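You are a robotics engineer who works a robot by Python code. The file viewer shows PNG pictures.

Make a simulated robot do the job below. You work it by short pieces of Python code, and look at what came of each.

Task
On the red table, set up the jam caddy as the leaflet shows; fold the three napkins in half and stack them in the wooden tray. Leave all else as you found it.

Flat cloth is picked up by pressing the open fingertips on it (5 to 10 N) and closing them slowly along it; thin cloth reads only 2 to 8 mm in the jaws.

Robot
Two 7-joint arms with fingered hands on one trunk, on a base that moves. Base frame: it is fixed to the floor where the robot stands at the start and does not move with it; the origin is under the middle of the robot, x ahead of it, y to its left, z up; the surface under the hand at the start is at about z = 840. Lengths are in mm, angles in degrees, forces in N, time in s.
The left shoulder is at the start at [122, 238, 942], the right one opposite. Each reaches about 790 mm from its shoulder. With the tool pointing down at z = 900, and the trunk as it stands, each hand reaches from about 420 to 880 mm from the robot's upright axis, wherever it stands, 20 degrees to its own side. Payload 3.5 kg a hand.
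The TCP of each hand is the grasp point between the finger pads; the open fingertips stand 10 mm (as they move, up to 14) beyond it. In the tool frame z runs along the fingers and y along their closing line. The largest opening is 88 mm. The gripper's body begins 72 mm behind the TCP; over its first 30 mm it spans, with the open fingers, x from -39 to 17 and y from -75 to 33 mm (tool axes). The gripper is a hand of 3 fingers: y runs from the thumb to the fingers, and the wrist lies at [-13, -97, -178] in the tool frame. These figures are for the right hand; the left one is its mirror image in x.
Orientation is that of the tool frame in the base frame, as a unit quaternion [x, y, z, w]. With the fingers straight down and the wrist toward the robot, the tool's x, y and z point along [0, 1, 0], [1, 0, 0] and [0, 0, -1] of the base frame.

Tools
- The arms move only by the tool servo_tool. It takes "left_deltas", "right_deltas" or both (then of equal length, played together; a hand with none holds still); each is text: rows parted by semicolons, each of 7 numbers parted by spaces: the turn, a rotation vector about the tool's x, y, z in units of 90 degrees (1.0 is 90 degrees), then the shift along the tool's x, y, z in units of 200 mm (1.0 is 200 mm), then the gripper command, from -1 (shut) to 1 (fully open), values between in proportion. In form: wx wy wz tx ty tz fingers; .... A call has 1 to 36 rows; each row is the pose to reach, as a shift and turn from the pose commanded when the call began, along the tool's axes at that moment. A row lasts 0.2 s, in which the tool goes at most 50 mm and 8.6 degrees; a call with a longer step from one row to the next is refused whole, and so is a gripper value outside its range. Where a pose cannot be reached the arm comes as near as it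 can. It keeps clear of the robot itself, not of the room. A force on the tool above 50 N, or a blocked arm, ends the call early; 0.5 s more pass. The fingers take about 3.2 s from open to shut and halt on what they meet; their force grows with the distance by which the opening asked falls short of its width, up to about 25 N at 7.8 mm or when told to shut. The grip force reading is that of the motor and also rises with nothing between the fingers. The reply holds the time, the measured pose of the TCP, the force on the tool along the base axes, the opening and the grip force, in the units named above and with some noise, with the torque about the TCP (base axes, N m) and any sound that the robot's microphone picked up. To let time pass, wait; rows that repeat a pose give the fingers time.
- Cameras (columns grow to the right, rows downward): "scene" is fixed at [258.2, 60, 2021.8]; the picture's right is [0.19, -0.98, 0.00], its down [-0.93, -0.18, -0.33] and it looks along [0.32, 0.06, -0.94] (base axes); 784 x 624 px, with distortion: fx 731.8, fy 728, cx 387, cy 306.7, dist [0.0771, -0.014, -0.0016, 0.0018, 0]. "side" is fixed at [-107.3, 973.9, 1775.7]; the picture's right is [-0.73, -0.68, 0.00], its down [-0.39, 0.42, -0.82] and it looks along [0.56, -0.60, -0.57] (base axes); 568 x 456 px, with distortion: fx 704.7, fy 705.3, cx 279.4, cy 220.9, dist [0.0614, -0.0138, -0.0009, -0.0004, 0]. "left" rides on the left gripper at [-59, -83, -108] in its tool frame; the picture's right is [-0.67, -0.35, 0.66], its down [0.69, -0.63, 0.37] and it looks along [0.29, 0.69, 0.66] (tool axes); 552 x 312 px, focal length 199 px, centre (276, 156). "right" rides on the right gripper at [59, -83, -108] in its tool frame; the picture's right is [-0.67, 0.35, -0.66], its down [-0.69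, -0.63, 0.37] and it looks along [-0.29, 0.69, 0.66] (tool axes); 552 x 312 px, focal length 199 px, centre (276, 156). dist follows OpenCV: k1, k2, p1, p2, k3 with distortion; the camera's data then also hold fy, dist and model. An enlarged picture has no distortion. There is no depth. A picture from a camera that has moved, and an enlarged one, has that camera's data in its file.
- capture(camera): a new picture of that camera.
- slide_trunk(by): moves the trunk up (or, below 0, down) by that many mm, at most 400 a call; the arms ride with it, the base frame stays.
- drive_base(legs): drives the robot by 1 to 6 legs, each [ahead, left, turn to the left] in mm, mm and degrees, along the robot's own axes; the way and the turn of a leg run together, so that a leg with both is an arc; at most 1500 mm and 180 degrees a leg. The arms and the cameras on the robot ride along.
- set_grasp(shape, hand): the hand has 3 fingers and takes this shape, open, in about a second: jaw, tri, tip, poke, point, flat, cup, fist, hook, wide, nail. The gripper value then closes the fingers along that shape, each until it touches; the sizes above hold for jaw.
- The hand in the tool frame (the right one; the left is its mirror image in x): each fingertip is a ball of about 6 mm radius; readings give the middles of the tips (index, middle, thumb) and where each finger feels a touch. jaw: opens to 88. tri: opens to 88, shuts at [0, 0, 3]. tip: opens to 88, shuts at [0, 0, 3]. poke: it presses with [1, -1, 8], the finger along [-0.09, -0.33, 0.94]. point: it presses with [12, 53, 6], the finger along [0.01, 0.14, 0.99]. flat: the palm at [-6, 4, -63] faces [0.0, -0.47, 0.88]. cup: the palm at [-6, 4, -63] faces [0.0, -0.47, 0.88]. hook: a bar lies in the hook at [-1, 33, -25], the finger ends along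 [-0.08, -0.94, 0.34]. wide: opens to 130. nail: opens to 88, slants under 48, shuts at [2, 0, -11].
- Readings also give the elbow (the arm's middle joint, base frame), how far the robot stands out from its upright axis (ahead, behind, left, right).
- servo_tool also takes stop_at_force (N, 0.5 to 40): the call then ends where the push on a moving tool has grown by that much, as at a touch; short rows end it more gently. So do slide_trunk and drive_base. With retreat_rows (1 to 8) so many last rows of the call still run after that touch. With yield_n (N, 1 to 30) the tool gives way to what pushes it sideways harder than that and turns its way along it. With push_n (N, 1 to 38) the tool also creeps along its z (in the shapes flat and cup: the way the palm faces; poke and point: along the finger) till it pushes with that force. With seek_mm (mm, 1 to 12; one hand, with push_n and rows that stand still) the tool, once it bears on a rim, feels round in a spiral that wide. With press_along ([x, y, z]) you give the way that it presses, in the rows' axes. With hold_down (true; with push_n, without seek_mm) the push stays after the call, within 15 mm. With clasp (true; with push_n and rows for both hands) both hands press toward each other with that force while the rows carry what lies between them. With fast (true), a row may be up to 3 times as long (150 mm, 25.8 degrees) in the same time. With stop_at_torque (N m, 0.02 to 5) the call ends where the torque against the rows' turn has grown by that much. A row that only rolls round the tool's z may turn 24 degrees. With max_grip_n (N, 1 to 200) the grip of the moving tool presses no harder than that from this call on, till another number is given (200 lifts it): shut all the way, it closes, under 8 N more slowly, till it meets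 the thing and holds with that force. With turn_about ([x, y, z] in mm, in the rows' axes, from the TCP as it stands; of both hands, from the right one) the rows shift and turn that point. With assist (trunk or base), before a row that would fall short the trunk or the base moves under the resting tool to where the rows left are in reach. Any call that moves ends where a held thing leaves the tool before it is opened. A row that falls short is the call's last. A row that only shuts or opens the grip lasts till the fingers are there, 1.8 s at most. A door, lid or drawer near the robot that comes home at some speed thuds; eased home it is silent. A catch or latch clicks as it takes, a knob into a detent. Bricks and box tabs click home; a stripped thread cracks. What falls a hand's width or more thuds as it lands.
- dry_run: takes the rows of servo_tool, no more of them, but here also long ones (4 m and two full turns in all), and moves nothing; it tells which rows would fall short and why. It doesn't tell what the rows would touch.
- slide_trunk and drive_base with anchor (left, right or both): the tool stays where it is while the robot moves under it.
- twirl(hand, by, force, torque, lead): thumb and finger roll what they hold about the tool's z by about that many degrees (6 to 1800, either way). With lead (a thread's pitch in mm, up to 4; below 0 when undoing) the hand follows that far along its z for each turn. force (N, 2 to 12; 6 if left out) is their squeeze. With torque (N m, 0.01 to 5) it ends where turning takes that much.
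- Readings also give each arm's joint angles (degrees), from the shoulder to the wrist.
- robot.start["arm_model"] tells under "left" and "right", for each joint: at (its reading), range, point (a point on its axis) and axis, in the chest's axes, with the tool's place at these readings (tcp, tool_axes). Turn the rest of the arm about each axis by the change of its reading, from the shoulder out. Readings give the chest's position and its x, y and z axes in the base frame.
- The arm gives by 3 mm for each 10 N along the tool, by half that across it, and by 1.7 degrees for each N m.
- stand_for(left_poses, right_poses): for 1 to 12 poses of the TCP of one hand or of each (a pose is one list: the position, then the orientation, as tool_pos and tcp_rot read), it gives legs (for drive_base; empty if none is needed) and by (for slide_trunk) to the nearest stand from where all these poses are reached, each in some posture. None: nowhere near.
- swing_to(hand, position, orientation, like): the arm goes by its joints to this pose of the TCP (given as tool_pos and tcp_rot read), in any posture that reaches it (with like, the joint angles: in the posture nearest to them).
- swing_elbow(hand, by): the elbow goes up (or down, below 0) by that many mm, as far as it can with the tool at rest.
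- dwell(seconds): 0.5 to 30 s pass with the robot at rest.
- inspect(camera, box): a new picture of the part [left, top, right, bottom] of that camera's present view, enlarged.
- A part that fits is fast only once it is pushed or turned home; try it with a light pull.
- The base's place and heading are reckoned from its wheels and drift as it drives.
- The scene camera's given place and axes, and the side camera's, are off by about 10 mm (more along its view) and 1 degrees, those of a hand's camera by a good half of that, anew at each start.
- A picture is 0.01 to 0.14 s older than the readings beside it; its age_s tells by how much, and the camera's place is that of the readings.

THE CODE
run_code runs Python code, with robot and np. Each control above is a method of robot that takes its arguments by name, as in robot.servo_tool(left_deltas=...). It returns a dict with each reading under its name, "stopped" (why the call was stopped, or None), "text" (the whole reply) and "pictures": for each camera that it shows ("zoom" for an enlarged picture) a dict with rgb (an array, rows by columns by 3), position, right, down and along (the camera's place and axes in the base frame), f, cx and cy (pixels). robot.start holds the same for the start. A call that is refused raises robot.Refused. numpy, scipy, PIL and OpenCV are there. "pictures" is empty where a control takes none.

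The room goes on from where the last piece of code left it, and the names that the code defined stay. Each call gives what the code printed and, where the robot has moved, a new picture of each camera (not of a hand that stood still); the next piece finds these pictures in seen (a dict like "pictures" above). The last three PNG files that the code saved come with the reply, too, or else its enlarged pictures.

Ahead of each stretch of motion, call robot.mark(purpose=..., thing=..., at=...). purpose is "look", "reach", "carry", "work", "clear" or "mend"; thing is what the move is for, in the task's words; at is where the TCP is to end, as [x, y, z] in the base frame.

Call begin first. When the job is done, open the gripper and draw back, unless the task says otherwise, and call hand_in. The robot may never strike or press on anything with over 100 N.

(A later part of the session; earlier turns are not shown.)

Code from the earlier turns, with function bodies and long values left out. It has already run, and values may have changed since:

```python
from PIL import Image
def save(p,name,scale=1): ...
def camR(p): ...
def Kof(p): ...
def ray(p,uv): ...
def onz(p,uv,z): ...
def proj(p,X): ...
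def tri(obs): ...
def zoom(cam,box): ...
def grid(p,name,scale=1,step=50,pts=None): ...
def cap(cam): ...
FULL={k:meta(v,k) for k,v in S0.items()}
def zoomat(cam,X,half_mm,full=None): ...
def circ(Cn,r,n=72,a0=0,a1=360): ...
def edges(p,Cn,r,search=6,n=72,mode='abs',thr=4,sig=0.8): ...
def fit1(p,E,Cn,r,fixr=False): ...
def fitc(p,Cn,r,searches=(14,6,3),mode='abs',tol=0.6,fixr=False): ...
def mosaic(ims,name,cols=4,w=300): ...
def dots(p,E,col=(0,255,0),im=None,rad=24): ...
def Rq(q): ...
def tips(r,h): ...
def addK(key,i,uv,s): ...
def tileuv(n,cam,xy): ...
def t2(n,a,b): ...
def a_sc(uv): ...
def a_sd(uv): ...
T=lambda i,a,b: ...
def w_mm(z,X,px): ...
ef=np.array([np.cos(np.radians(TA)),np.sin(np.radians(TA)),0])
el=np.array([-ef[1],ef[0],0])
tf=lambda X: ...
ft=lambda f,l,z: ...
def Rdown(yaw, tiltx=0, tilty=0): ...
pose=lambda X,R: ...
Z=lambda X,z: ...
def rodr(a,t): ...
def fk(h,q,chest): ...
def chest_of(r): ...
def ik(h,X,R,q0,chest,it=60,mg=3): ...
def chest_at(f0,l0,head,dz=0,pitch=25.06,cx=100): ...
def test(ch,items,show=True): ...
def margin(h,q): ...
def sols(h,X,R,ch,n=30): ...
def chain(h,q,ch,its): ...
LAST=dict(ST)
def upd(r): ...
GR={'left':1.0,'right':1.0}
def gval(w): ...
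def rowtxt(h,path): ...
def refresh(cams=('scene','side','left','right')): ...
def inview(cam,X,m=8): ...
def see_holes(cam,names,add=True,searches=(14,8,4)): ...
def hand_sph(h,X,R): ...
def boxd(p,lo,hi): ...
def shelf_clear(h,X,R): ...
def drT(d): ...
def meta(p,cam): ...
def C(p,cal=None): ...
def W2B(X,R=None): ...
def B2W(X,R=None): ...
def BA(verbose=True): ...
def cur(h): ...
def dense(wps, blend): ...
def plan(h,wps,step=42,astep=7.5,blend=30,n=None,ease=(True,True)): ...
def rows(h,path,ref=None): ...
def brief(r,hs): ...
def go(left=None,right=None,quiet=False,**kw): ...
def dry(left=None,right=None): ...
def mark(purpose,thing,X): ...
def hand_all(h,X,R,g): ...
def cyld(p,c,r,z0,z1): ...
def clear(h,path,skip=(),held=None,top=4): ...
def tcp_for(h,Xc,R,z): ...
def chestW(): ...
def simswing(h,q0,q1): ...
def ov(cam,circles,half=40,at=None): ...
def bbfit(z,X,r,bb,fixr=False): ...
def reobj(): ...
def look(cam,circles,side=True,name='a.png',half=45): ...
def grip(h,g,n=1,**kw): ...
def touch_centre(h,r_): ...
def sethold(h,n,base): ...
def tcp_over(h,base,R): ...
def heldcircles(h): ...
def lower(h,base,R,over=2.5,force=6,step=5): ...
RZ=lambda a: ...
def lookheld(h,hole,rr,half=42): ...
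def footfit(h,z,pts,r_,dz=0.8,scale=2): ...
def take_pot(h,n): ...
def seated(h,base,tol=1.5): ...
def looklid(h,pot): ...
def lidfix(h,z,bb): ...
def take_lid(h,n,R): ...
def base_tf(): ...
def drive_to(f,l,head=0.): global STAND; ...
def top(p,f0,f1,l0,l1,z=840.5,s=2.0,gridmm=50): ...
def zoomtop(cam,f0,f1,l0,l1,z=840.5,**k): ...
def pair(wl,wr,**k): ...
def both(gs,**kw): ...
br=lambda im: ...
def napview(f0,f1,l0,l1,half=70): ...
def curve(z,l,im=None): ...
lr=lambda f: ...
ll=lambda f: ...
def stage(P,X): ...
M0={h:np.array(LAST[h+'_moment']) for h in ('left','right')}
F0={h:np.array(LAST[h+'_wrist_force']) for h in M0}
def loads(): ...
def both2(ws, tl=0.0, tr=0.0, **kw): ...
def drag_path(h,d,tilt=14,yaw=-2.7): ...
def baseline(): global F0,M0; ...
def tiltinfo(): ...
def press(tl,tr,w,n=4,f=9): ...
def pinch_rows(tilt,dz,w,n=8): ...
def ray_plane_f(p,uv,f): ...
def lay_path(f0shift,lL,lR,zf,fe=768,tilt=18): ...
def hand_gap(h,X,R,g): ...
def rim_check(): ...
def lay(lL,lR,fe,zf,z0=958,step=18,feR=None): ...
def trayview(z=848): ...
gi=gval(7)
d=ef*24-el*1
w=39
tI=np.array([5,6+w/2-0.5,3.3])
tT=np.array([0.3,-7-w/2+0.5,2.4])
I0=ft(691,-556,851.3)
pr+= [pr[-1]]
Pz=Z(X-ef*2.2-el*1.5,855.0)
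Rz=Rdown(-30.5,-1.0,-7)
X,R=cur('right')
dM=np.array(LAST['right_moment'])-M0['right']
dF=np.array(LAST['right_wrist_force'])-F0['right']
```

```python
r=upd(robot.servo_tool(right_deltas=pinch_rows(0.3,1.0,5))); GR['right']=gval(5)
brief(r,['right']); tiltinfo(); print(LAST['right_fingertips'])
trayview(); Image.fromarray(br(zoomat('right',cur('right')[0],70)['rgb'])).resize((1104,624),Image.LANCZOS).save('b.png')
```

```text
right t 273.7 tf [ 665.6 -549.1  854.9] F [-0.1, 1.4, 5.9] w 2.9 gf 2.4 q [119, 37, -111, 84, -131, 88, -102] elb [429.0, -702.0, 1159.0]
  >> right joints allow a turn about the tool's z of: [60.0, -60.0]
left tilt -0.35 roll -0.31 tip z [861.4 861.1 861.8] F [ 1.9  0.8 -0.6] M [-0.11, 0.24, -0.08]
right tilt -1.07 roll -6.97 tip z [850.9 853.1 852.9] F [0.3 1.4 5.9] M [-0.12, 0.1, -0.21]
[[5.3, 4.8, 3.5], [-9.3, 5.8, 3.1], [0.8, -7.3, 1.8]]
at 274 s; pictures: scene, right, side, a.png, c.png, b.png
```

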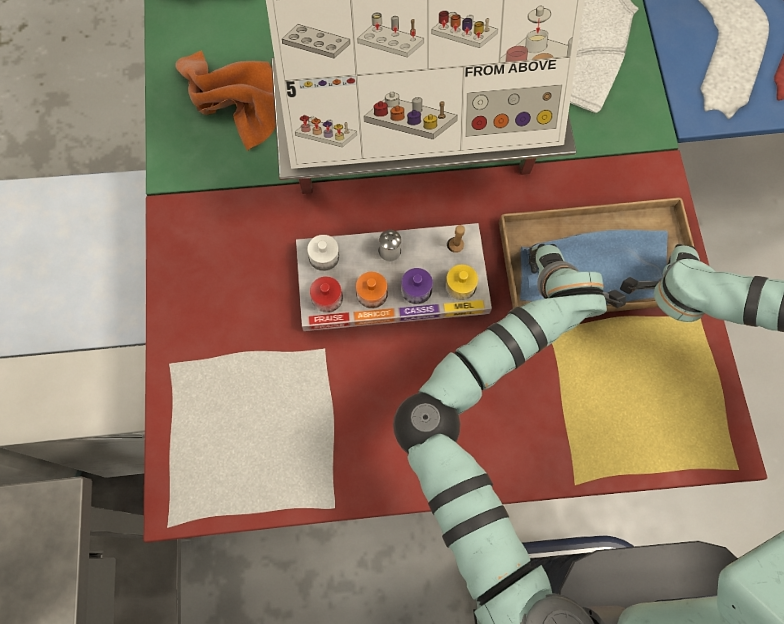

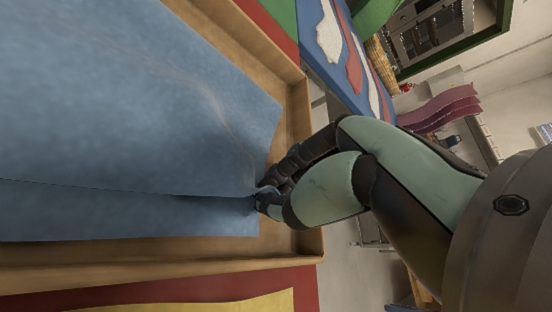

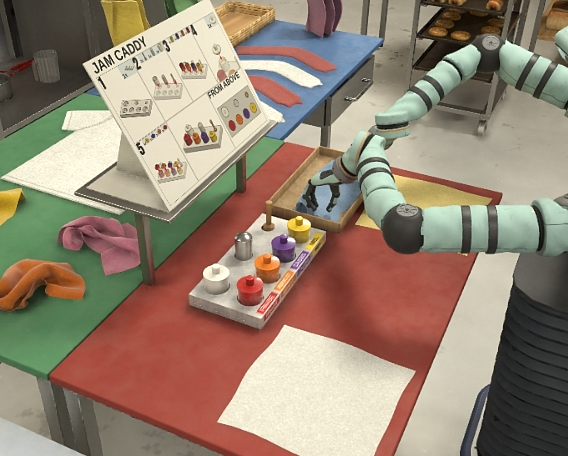

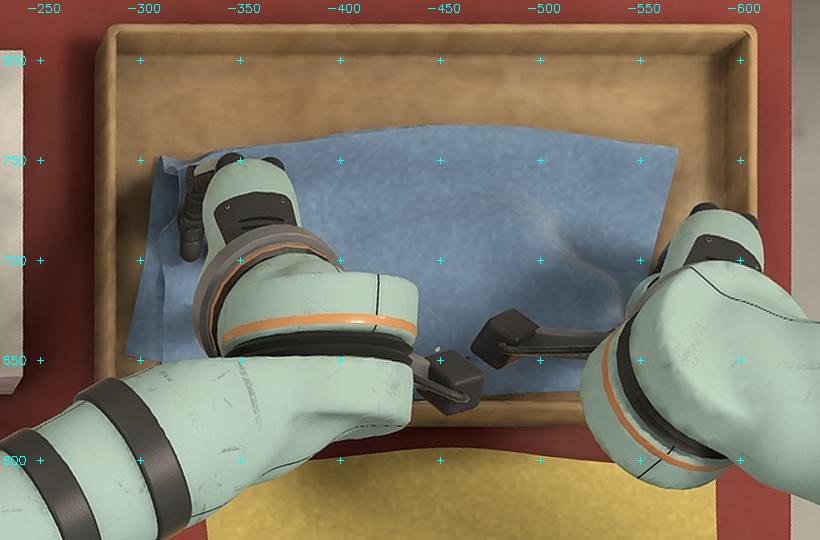

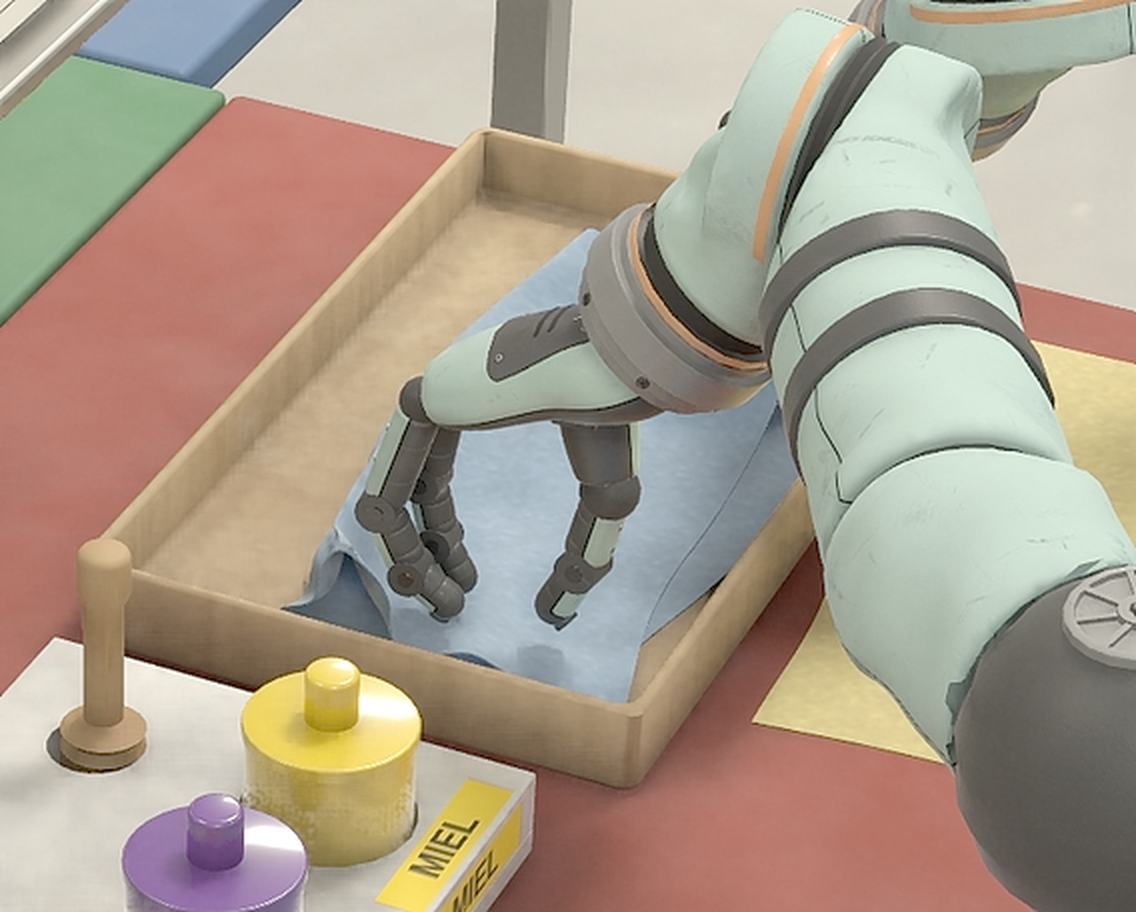

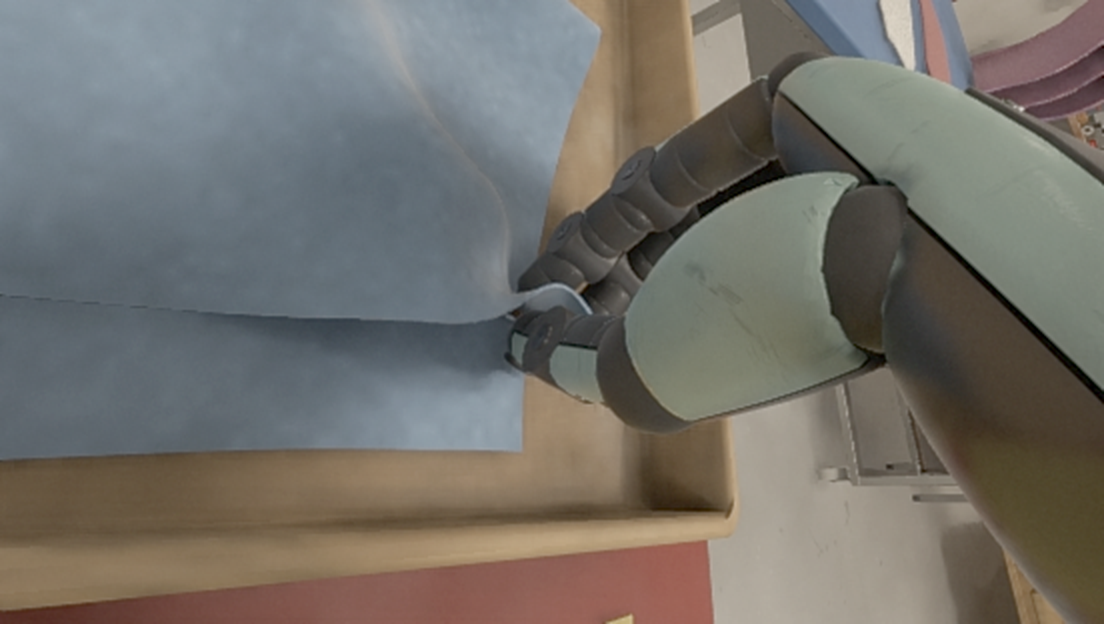

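```python
X,R=cur('right'); gs=gval(0.85)
mark('work','blue napkin',ft(668,-548,905))
r=go(right=[(X,R,gs),(X+[0,0,1],R,gs),(X+[0,0,2],R,gs)],max_grip_n=10); print(LAST['right_fingertips'])
if LAST['right_gripper_force']>3:
    X,R=cur('right')
    r=go(right=plan('right',[(ft(670,-550,880),R),(ft(670,-548,905),Rdown(-20,0,-3))],step=11))
    print(LAST['right_fingertips'])
trayview(); Image.fromarray(br(zoomat('right',cur('right')[0]-[0,0,25],110)['rgb'])).resize((1104,624),Image.LANCZOS).save('b.png')
```

```text
right t 274.9 tf [ 664.9 -549.3  855.6] F [0.6, 1.9, 0.9] w 1.8 gf 9.8 q [119, 38, -111, 84, -131, 88, -102] elb [428.0, -703.0, 1160.0]
  >> right joints allow a turn about the tool's z of: [70.0, -60.0]
   err right [-0.6 -0.4 -1.3] 0.11
[[3.8, 3.6, 3.5], [-8.7, 5.5, 2.6], [0.8, -7.3, 1.8]]
right t 277.0 tf [ 670.7 -547.8  904.7] F [-0.9, 0.7, -0.6] w 0.4 gf 10.5 q [122, 46, -107, 89, -129, 81, -109] elb [414.0, -737.0, 1184.0]
  >> right joints allow a turn about the tool's z of: [80.0, -50.0]
   err right [ 0.6  0.4 -0.3] 0.15
[[5.0, 3.6, 2.9], [-8.6, 3.9, 2.1], [1.2, -7.9, 1.5]]
at 277 s; pictures: scene, right, side, a.png, c.png, b.png
```

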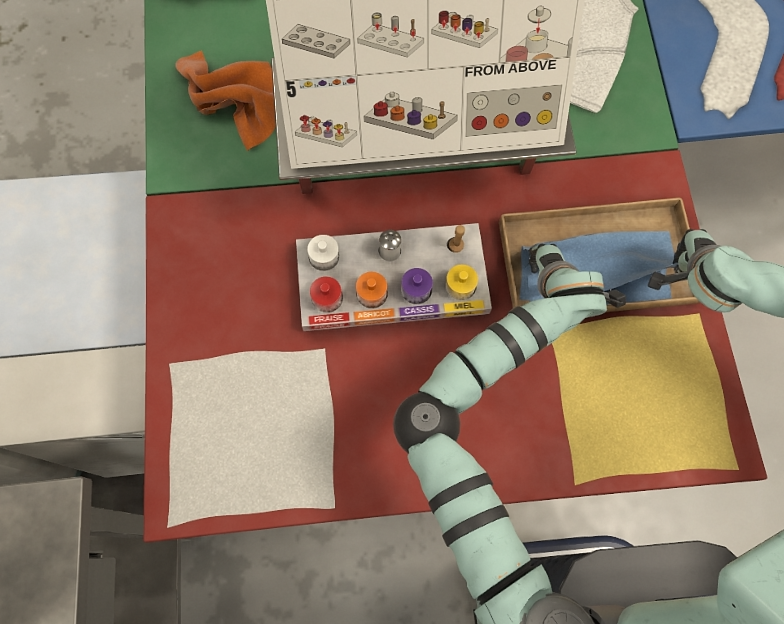

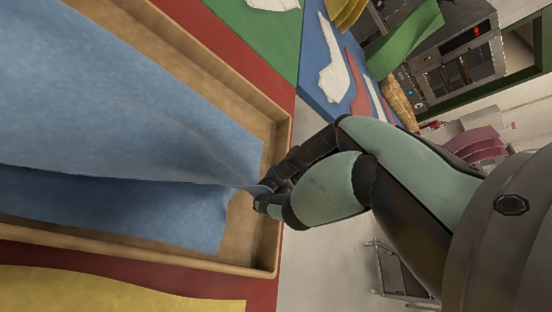

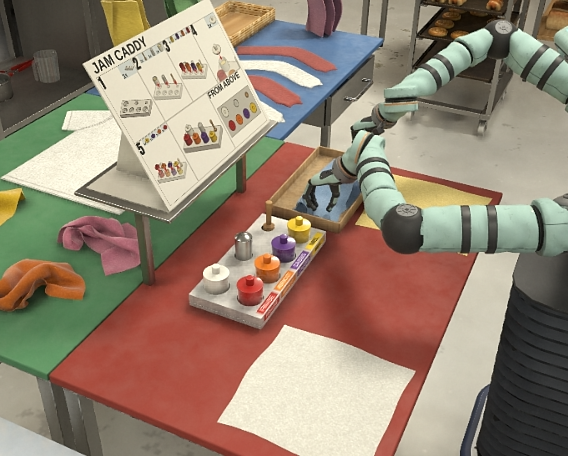

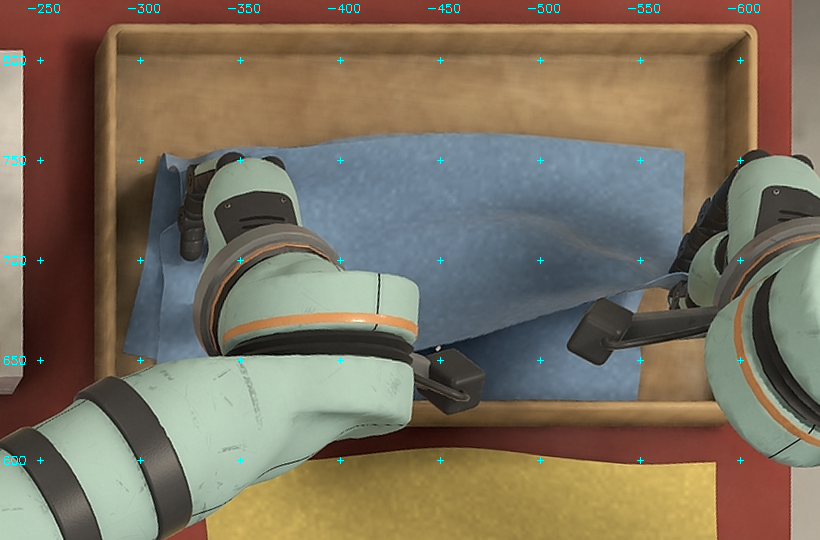

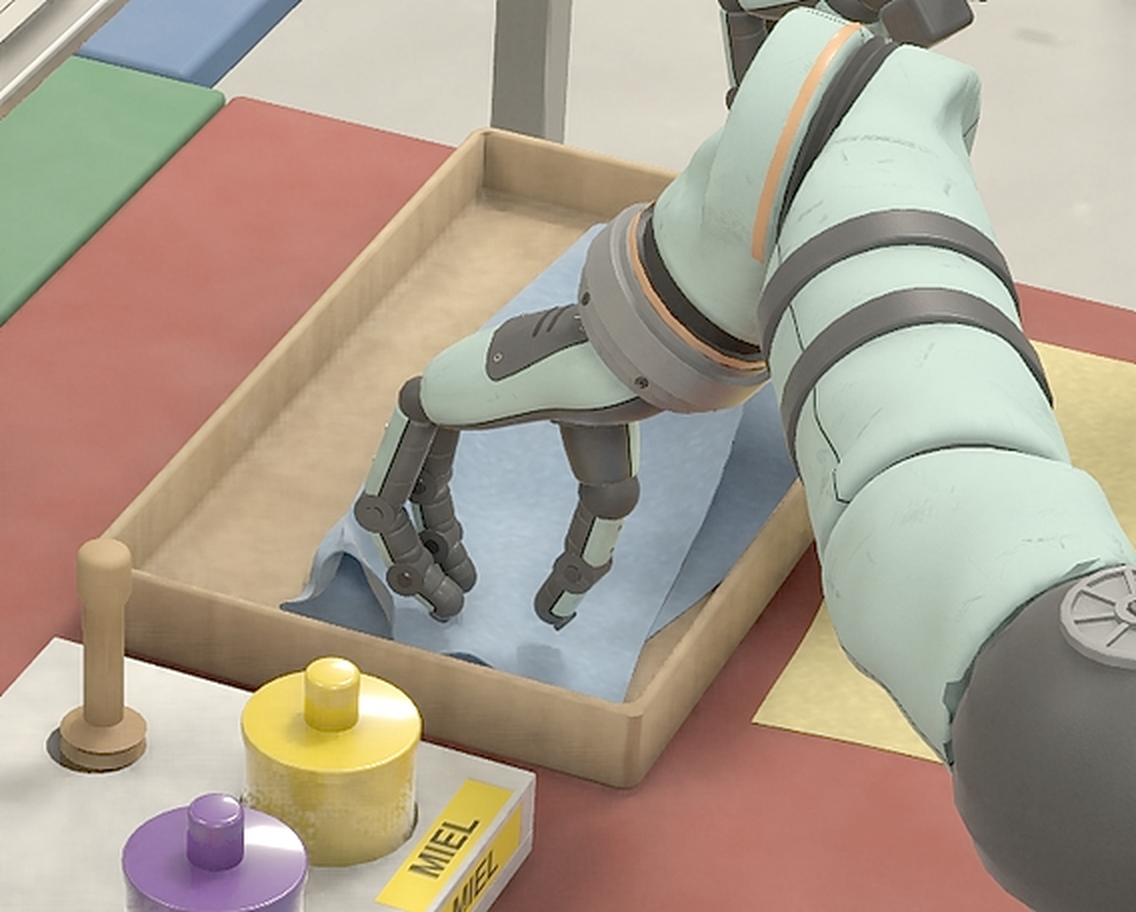

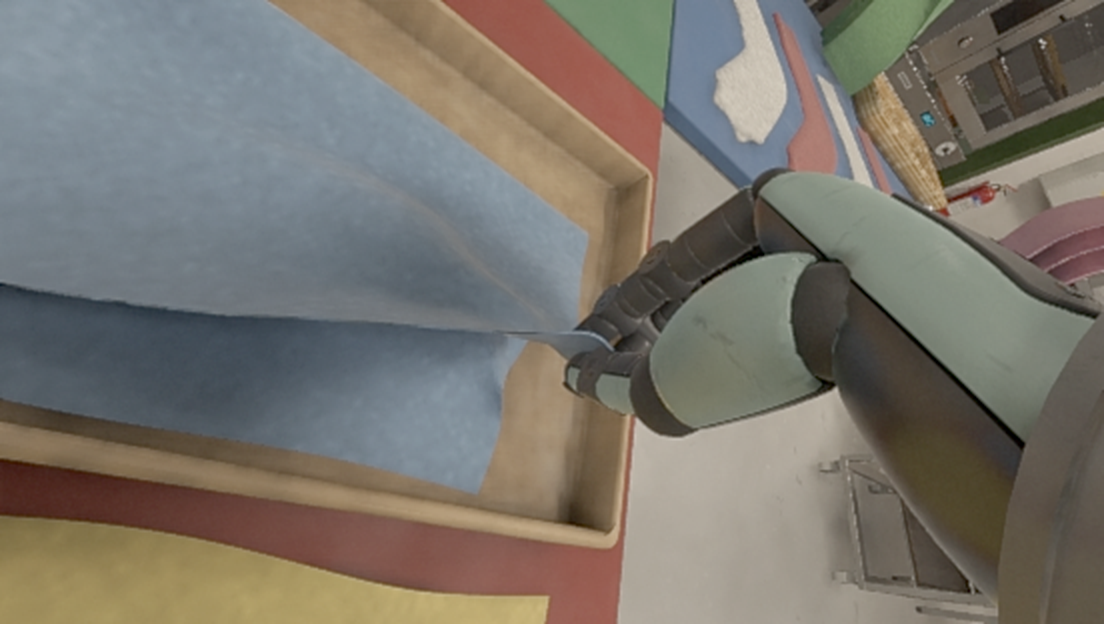

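```python
refresh()
zr=zoomat('right',ft(700,-555,865),75); zs=zoomat('scene',ft(700,-555,865),90); zd=zoomat('side',ft(720,-555,865),70)
Image.fromarray(br(zr['rgb'])).resize((1656,936),Image.LANCZOS).save('a.png')
Image.fromarray(br(zs['rgb'])).resize((1176,int(zs['rgb'].shape[0]*1.5)),Image.LANCZOS).save('b.png')
Image.fromarray(br(zd['rgb'])).resize((1136,int(zd['rgb'].shape[0]*2)),Image.LANCZOS).save('c.png')
print(zr['rgb'].shape,zs['rgb'].shape,zd['rgb'].shape)
```

```text
(312, 552, 3) (630, 784, 3) (453, 568, 3)
at 277 s; pictures: a.png, b.png, c.png
```

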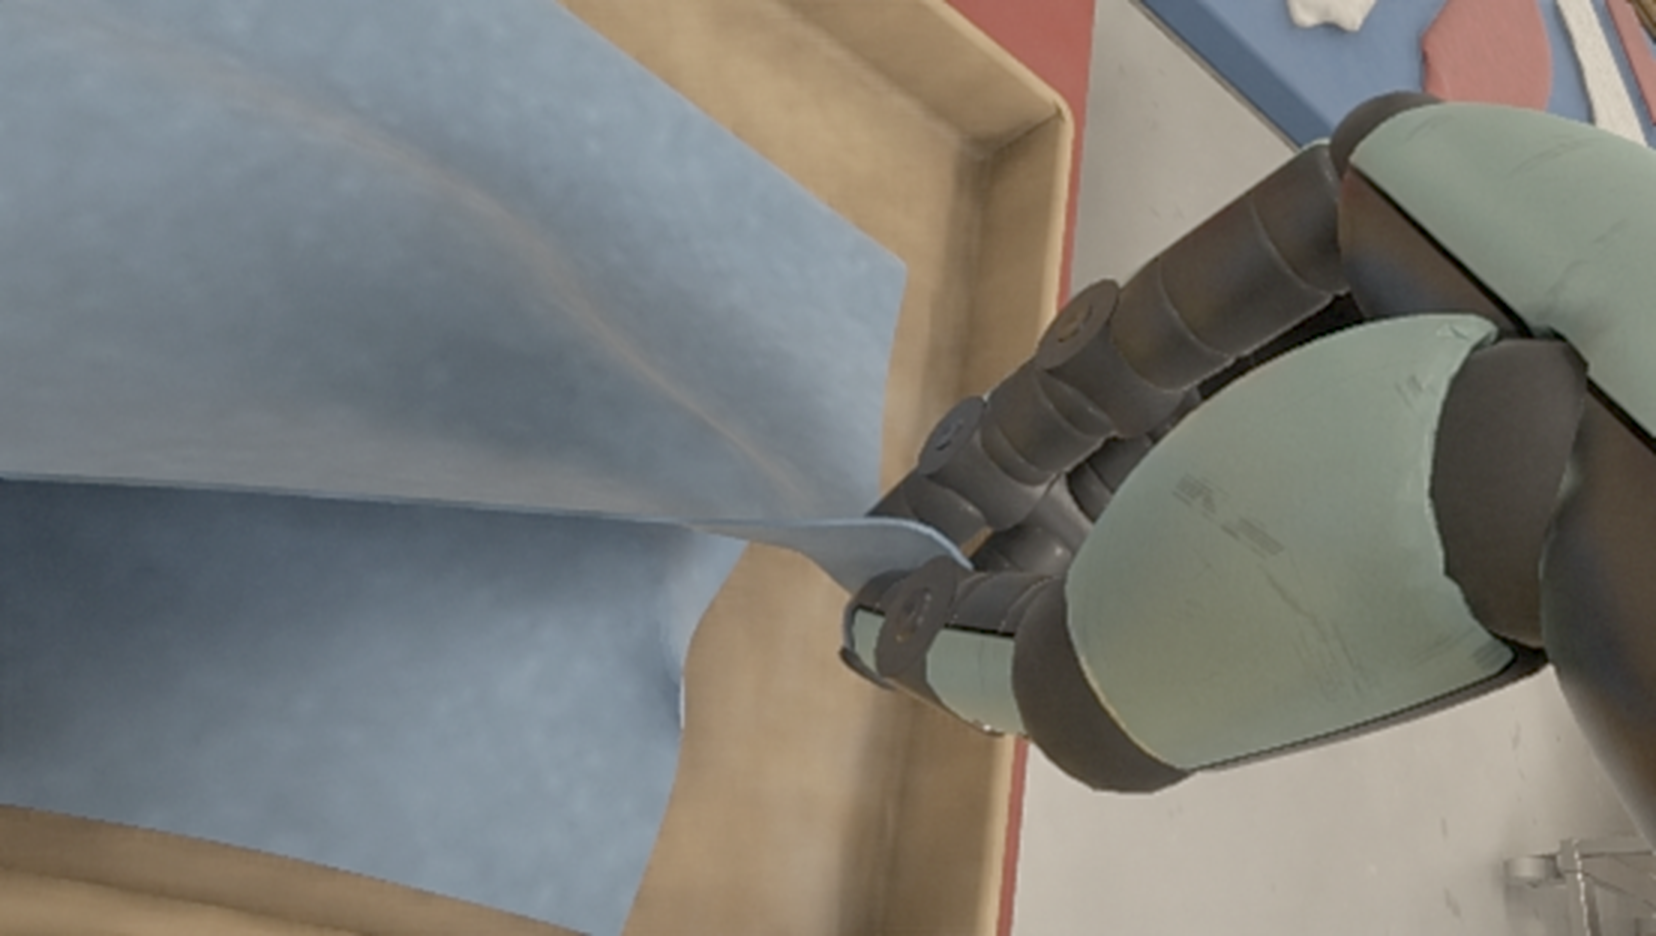

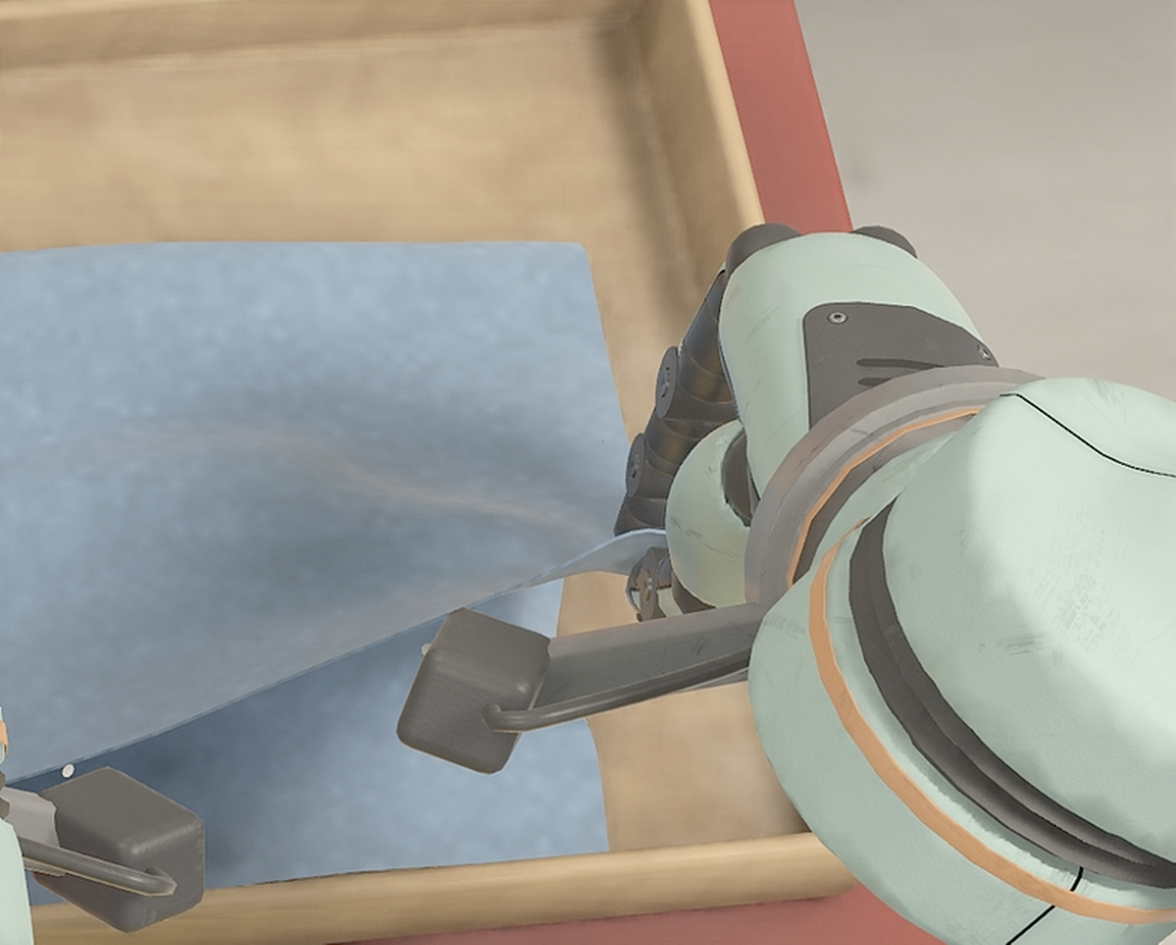

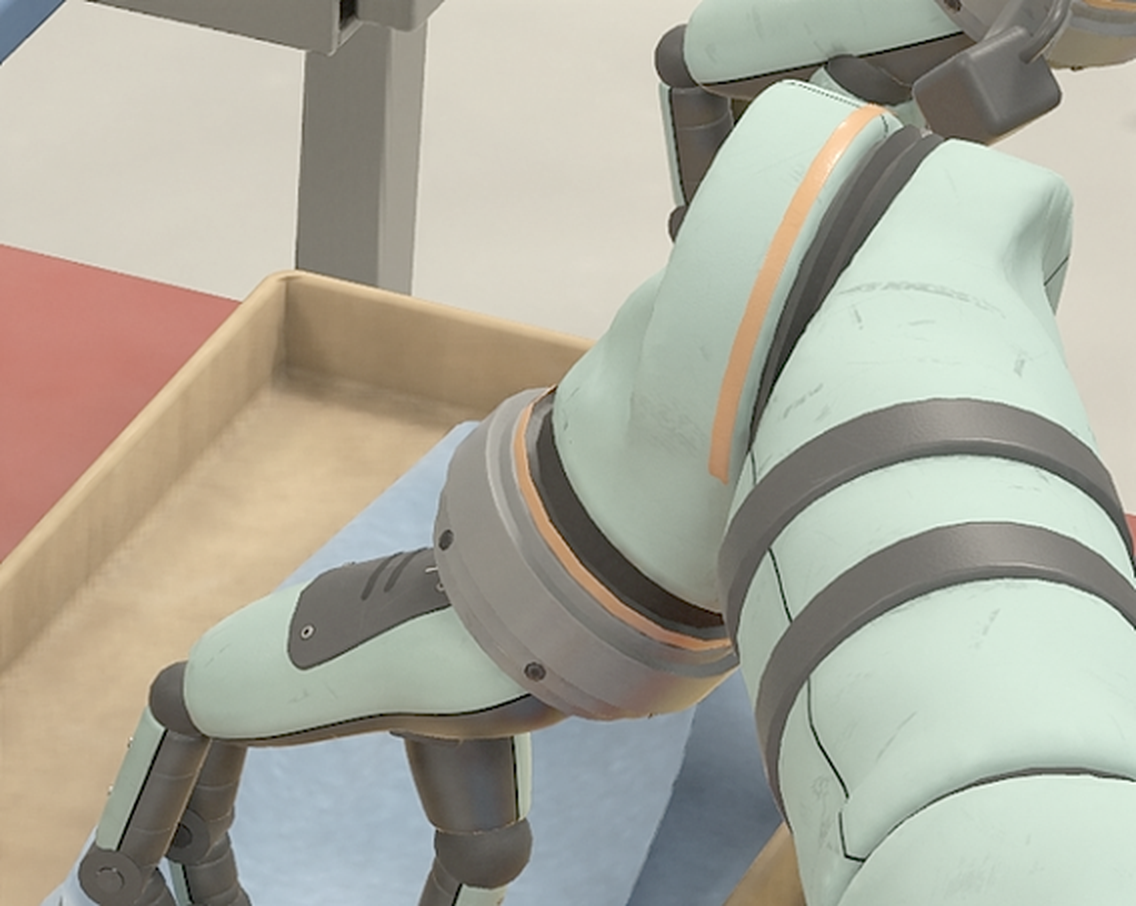

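```python
a,b,c=C(zr),C(zs),C(zd)
X,e=tri([(a,(906/3,264/3)),(b,(583/1.5,244/1.5))]); print('fold',tf(X),e)
X,e=tri([(c,(466/2,422/2)),(b,(583/1.5,244/1.5))]); print('fold2',tf(X),e)
print('bottom corner',tf(onz(C(FULL['right']),(216,256),846)), 'TCP',tf(cur('right')[0]))
Xh,Rh=cur('right')
for nm,uv in (('tab tip',(972/3,570/3)),('edge',(880/3,518/3))):
    v=ray(a,uv)[0]; o=np.array(a['position']); yy=Rh[:,1]
    for y0 in (-2,-7):
        t=(y0+(Xh-o)@yy)/(v@yy); print(nm,y0,np.round((o+v*t-Xh)@Rh,1))
```

```text
fold [ 749.1 -565.4  861.2] [0.4, 0.4]
fold2 [ 749.  -566.5  859.7] [0.5, 0.5]
bottom corner [ 630.3 -550.   846. ] TCP [ 670.7 -547.8  904.7]
tab tip -2 [-0.4 -2.  -8.1]
tab tip -7 [  3.1  -7.  -14.5]
edge -2 [11.  -2.  -3.4]
edge -7 [ 13.8  -7.  -10.1]
at 277 s; pictures: none, as the robot has not moved
```

```python
mark('work','blue napkin',ft(650,-548,864))
pr=plan('right',[(ft(661,-545,918),Rdown(-16,0,0)),(ft(648,-546,897),Rdown(-12,0,0)),(ft(648,-548,875),Rdown(-10,0,0)),(ft(650,-548,864),Rdown(-10,0,0))],step=9,blend=8)
r=go(right=pr)
trayview(); Image.fromarray(br(zoomat('right',ft(690,-545,850),90)['rgb'])).resize((1104,624),Image.LANCZOS).save('b.png')
```

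```text
right t 279.5 tf [ 649.6 -548.2  864.3] F [1.3, 0.0, 1.9] w 0.4 gf 10.2 q [116, 50, -106, 98, -135, 71, -105] elb [410.0, -769.0, 1164.0]
  >> right joints allow a turn about the tool's z of: [110.0, -50.0]
   err right [-0.3 -0.4  0.3] 0.12
at 282 s; pictures: scene, right, side, a.png, c.png, b.png
```

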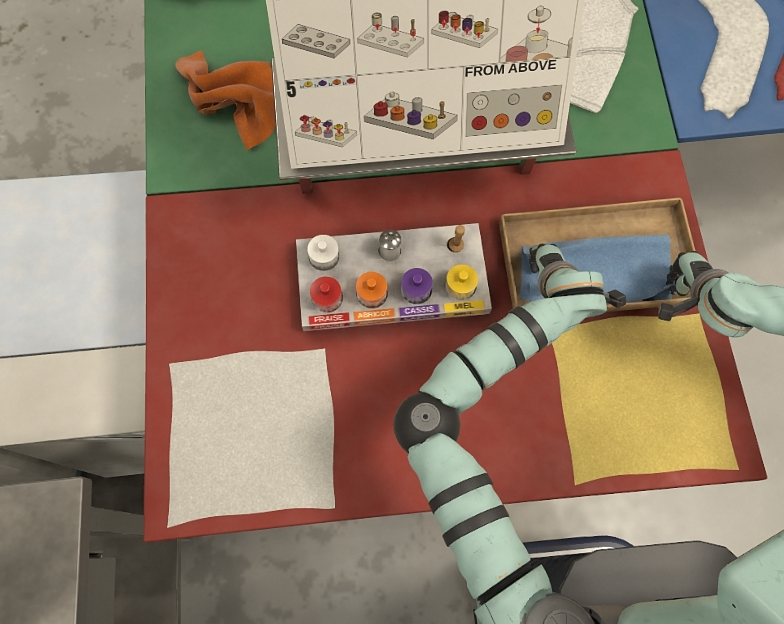

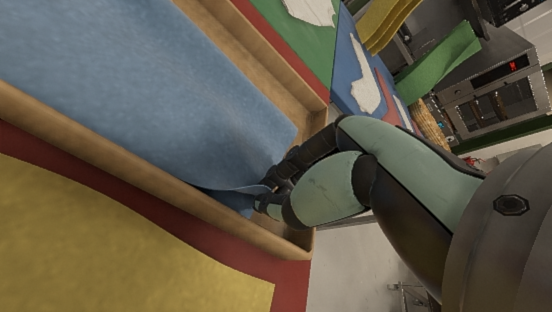

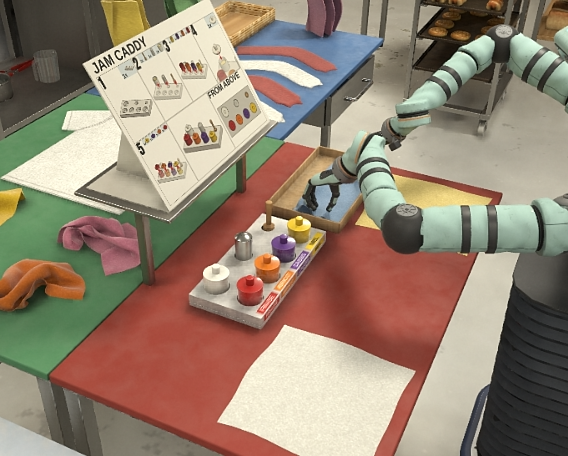

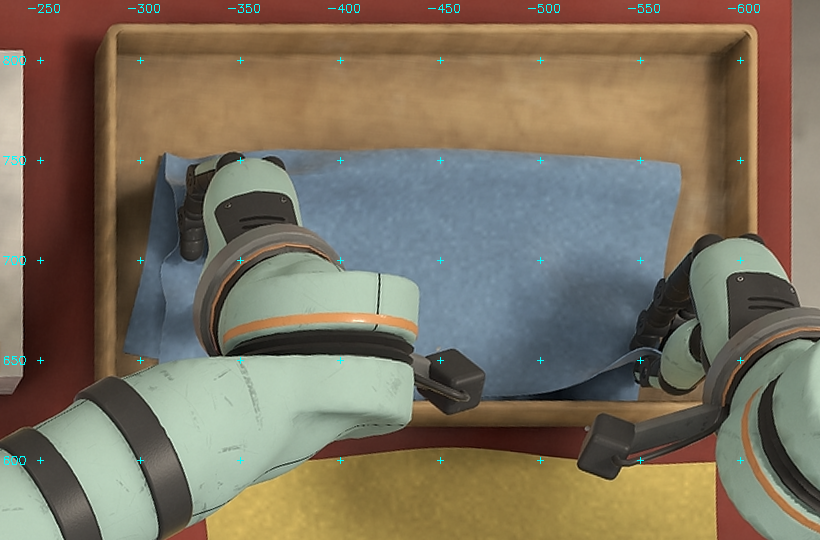

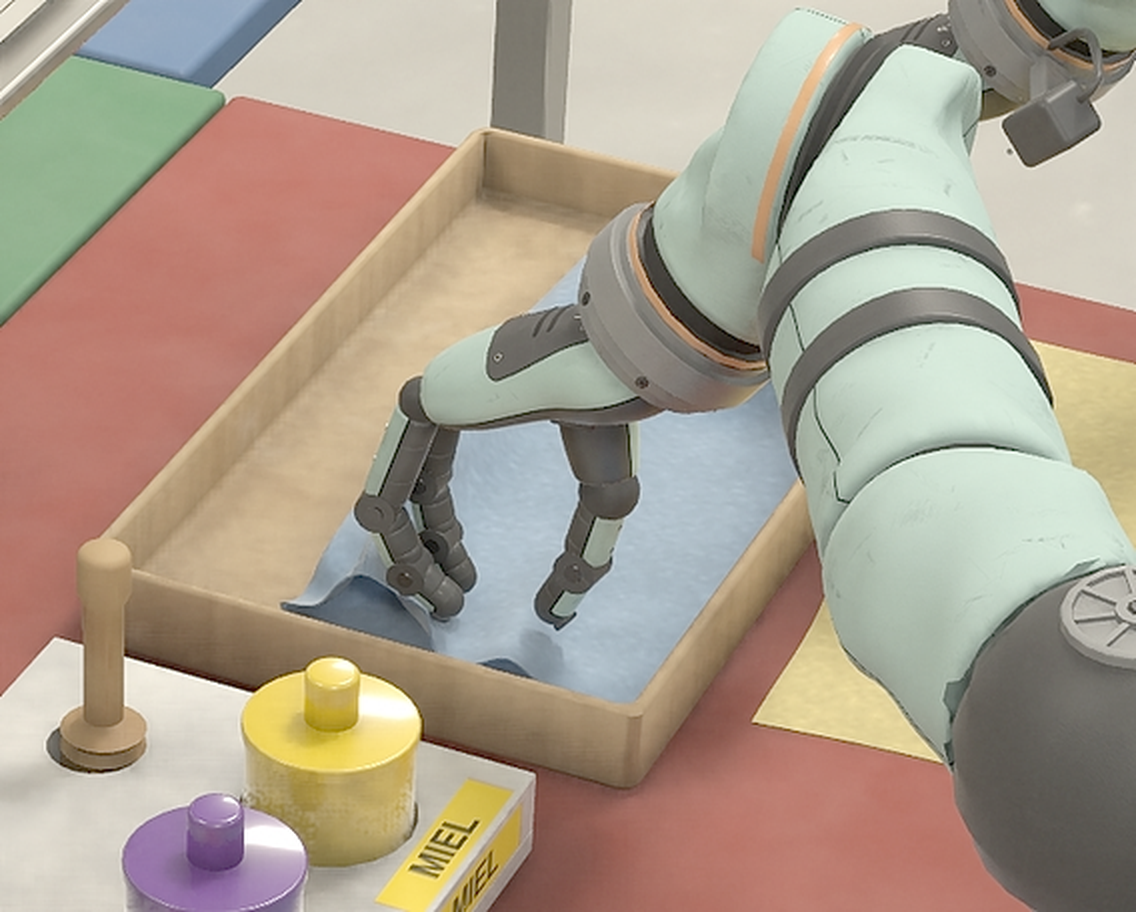

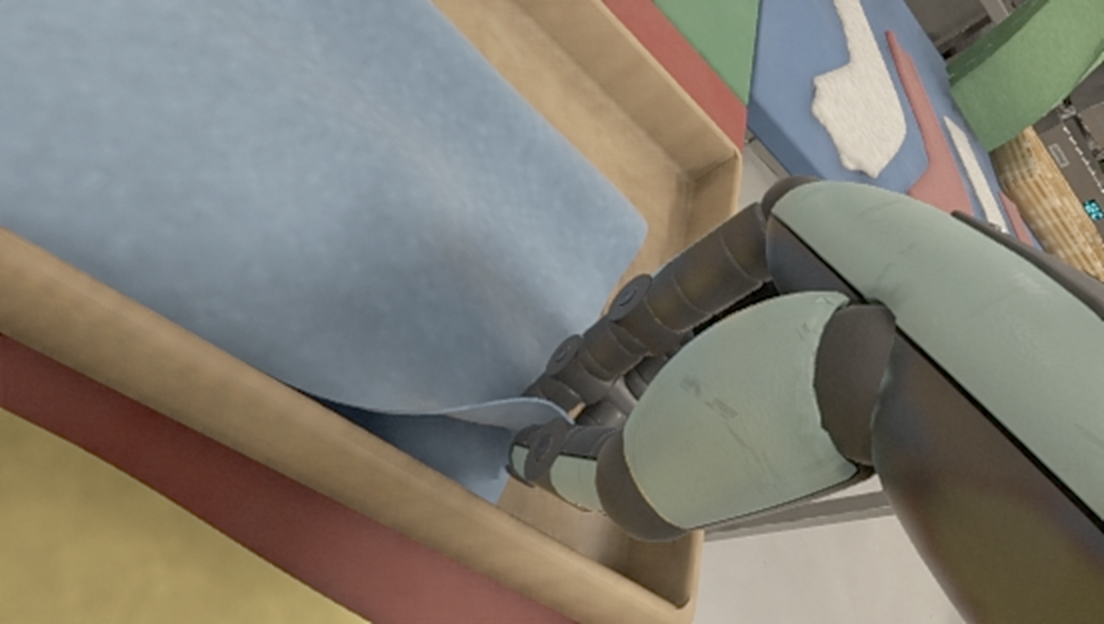

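```python
XR,RR=cur('right'); XL,RL=cur('left'); g16=gval(16)
mark('clear','blue napkin',ft(700,-545,900))
r=go(right=[(XR,RR,g16)])
pr=plan('right',[(XR-el*11+[0,0,7],RR,g16),(XR-el*14+[0,0,32],RR,g16),(ft(690,-548,905),Rdown(-3,0),g16),(ft(715,-535,895),Rdown(0,0),g16)],step=12,blend=8)
RLs=Rdown(0,0)
pl=plan('left',[(ft(683,-327,857.6),RLs,gval(22)),(ft(752,-326,857.6),RLs,gval(22))],step=8,blend=2)
print(len(pl),len(pr))
mark('work','blue napkin',ft(752,-326,857.6))
r=go(left=pl,right=pr)
trayview()
```

```text
right t 283.0 tf [ 649.6 -548.2  864.4] F [1.4, 0.0, 1.9] w 14.8 gf 0.0 q [116, 50, -106, 98, -135, 71, -105] elb [410.0, -769.0, 1164.0]
  >> left_mean force: [0.87, 0.72, -0.58] | right_mean force: [1.41, 0.01, 2.0] | right joints allow a turn about the tool's z of: [110.0, -50.0]
   err right [-0.   0.1  0.1] 0.0
13 12
left t 285.9 tf [ 752.1 -325.5  857.4] F [0.7, 1.0, 1.2] w 22.7 gf 0.2 q [90, 37, -63, 65, 75, -80, 73] elb [431.0, -130.0, 1032.0]
right t 285.9 tf [ 715.2 -535.3  894.1] F [-0.7, -0.6, 1.4] w 14.8 gf 0.0 q [115, 46, -102, 80, -122, 62, -128] elb [420.0, -746.0, 1154.0]
  >> left joints allow a turn about the tool's z of: [60.0, -60.0] | right joints allow a turn about the tool's z of: [70.0, -30.0]
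   err left [-0.   0.5 -0.2] 0.35
   err right [ 0.3 -0.2 -0.9] 0.22
at 286 s; pictures: scene, right, left, side, a.png, b.png, c.png
```

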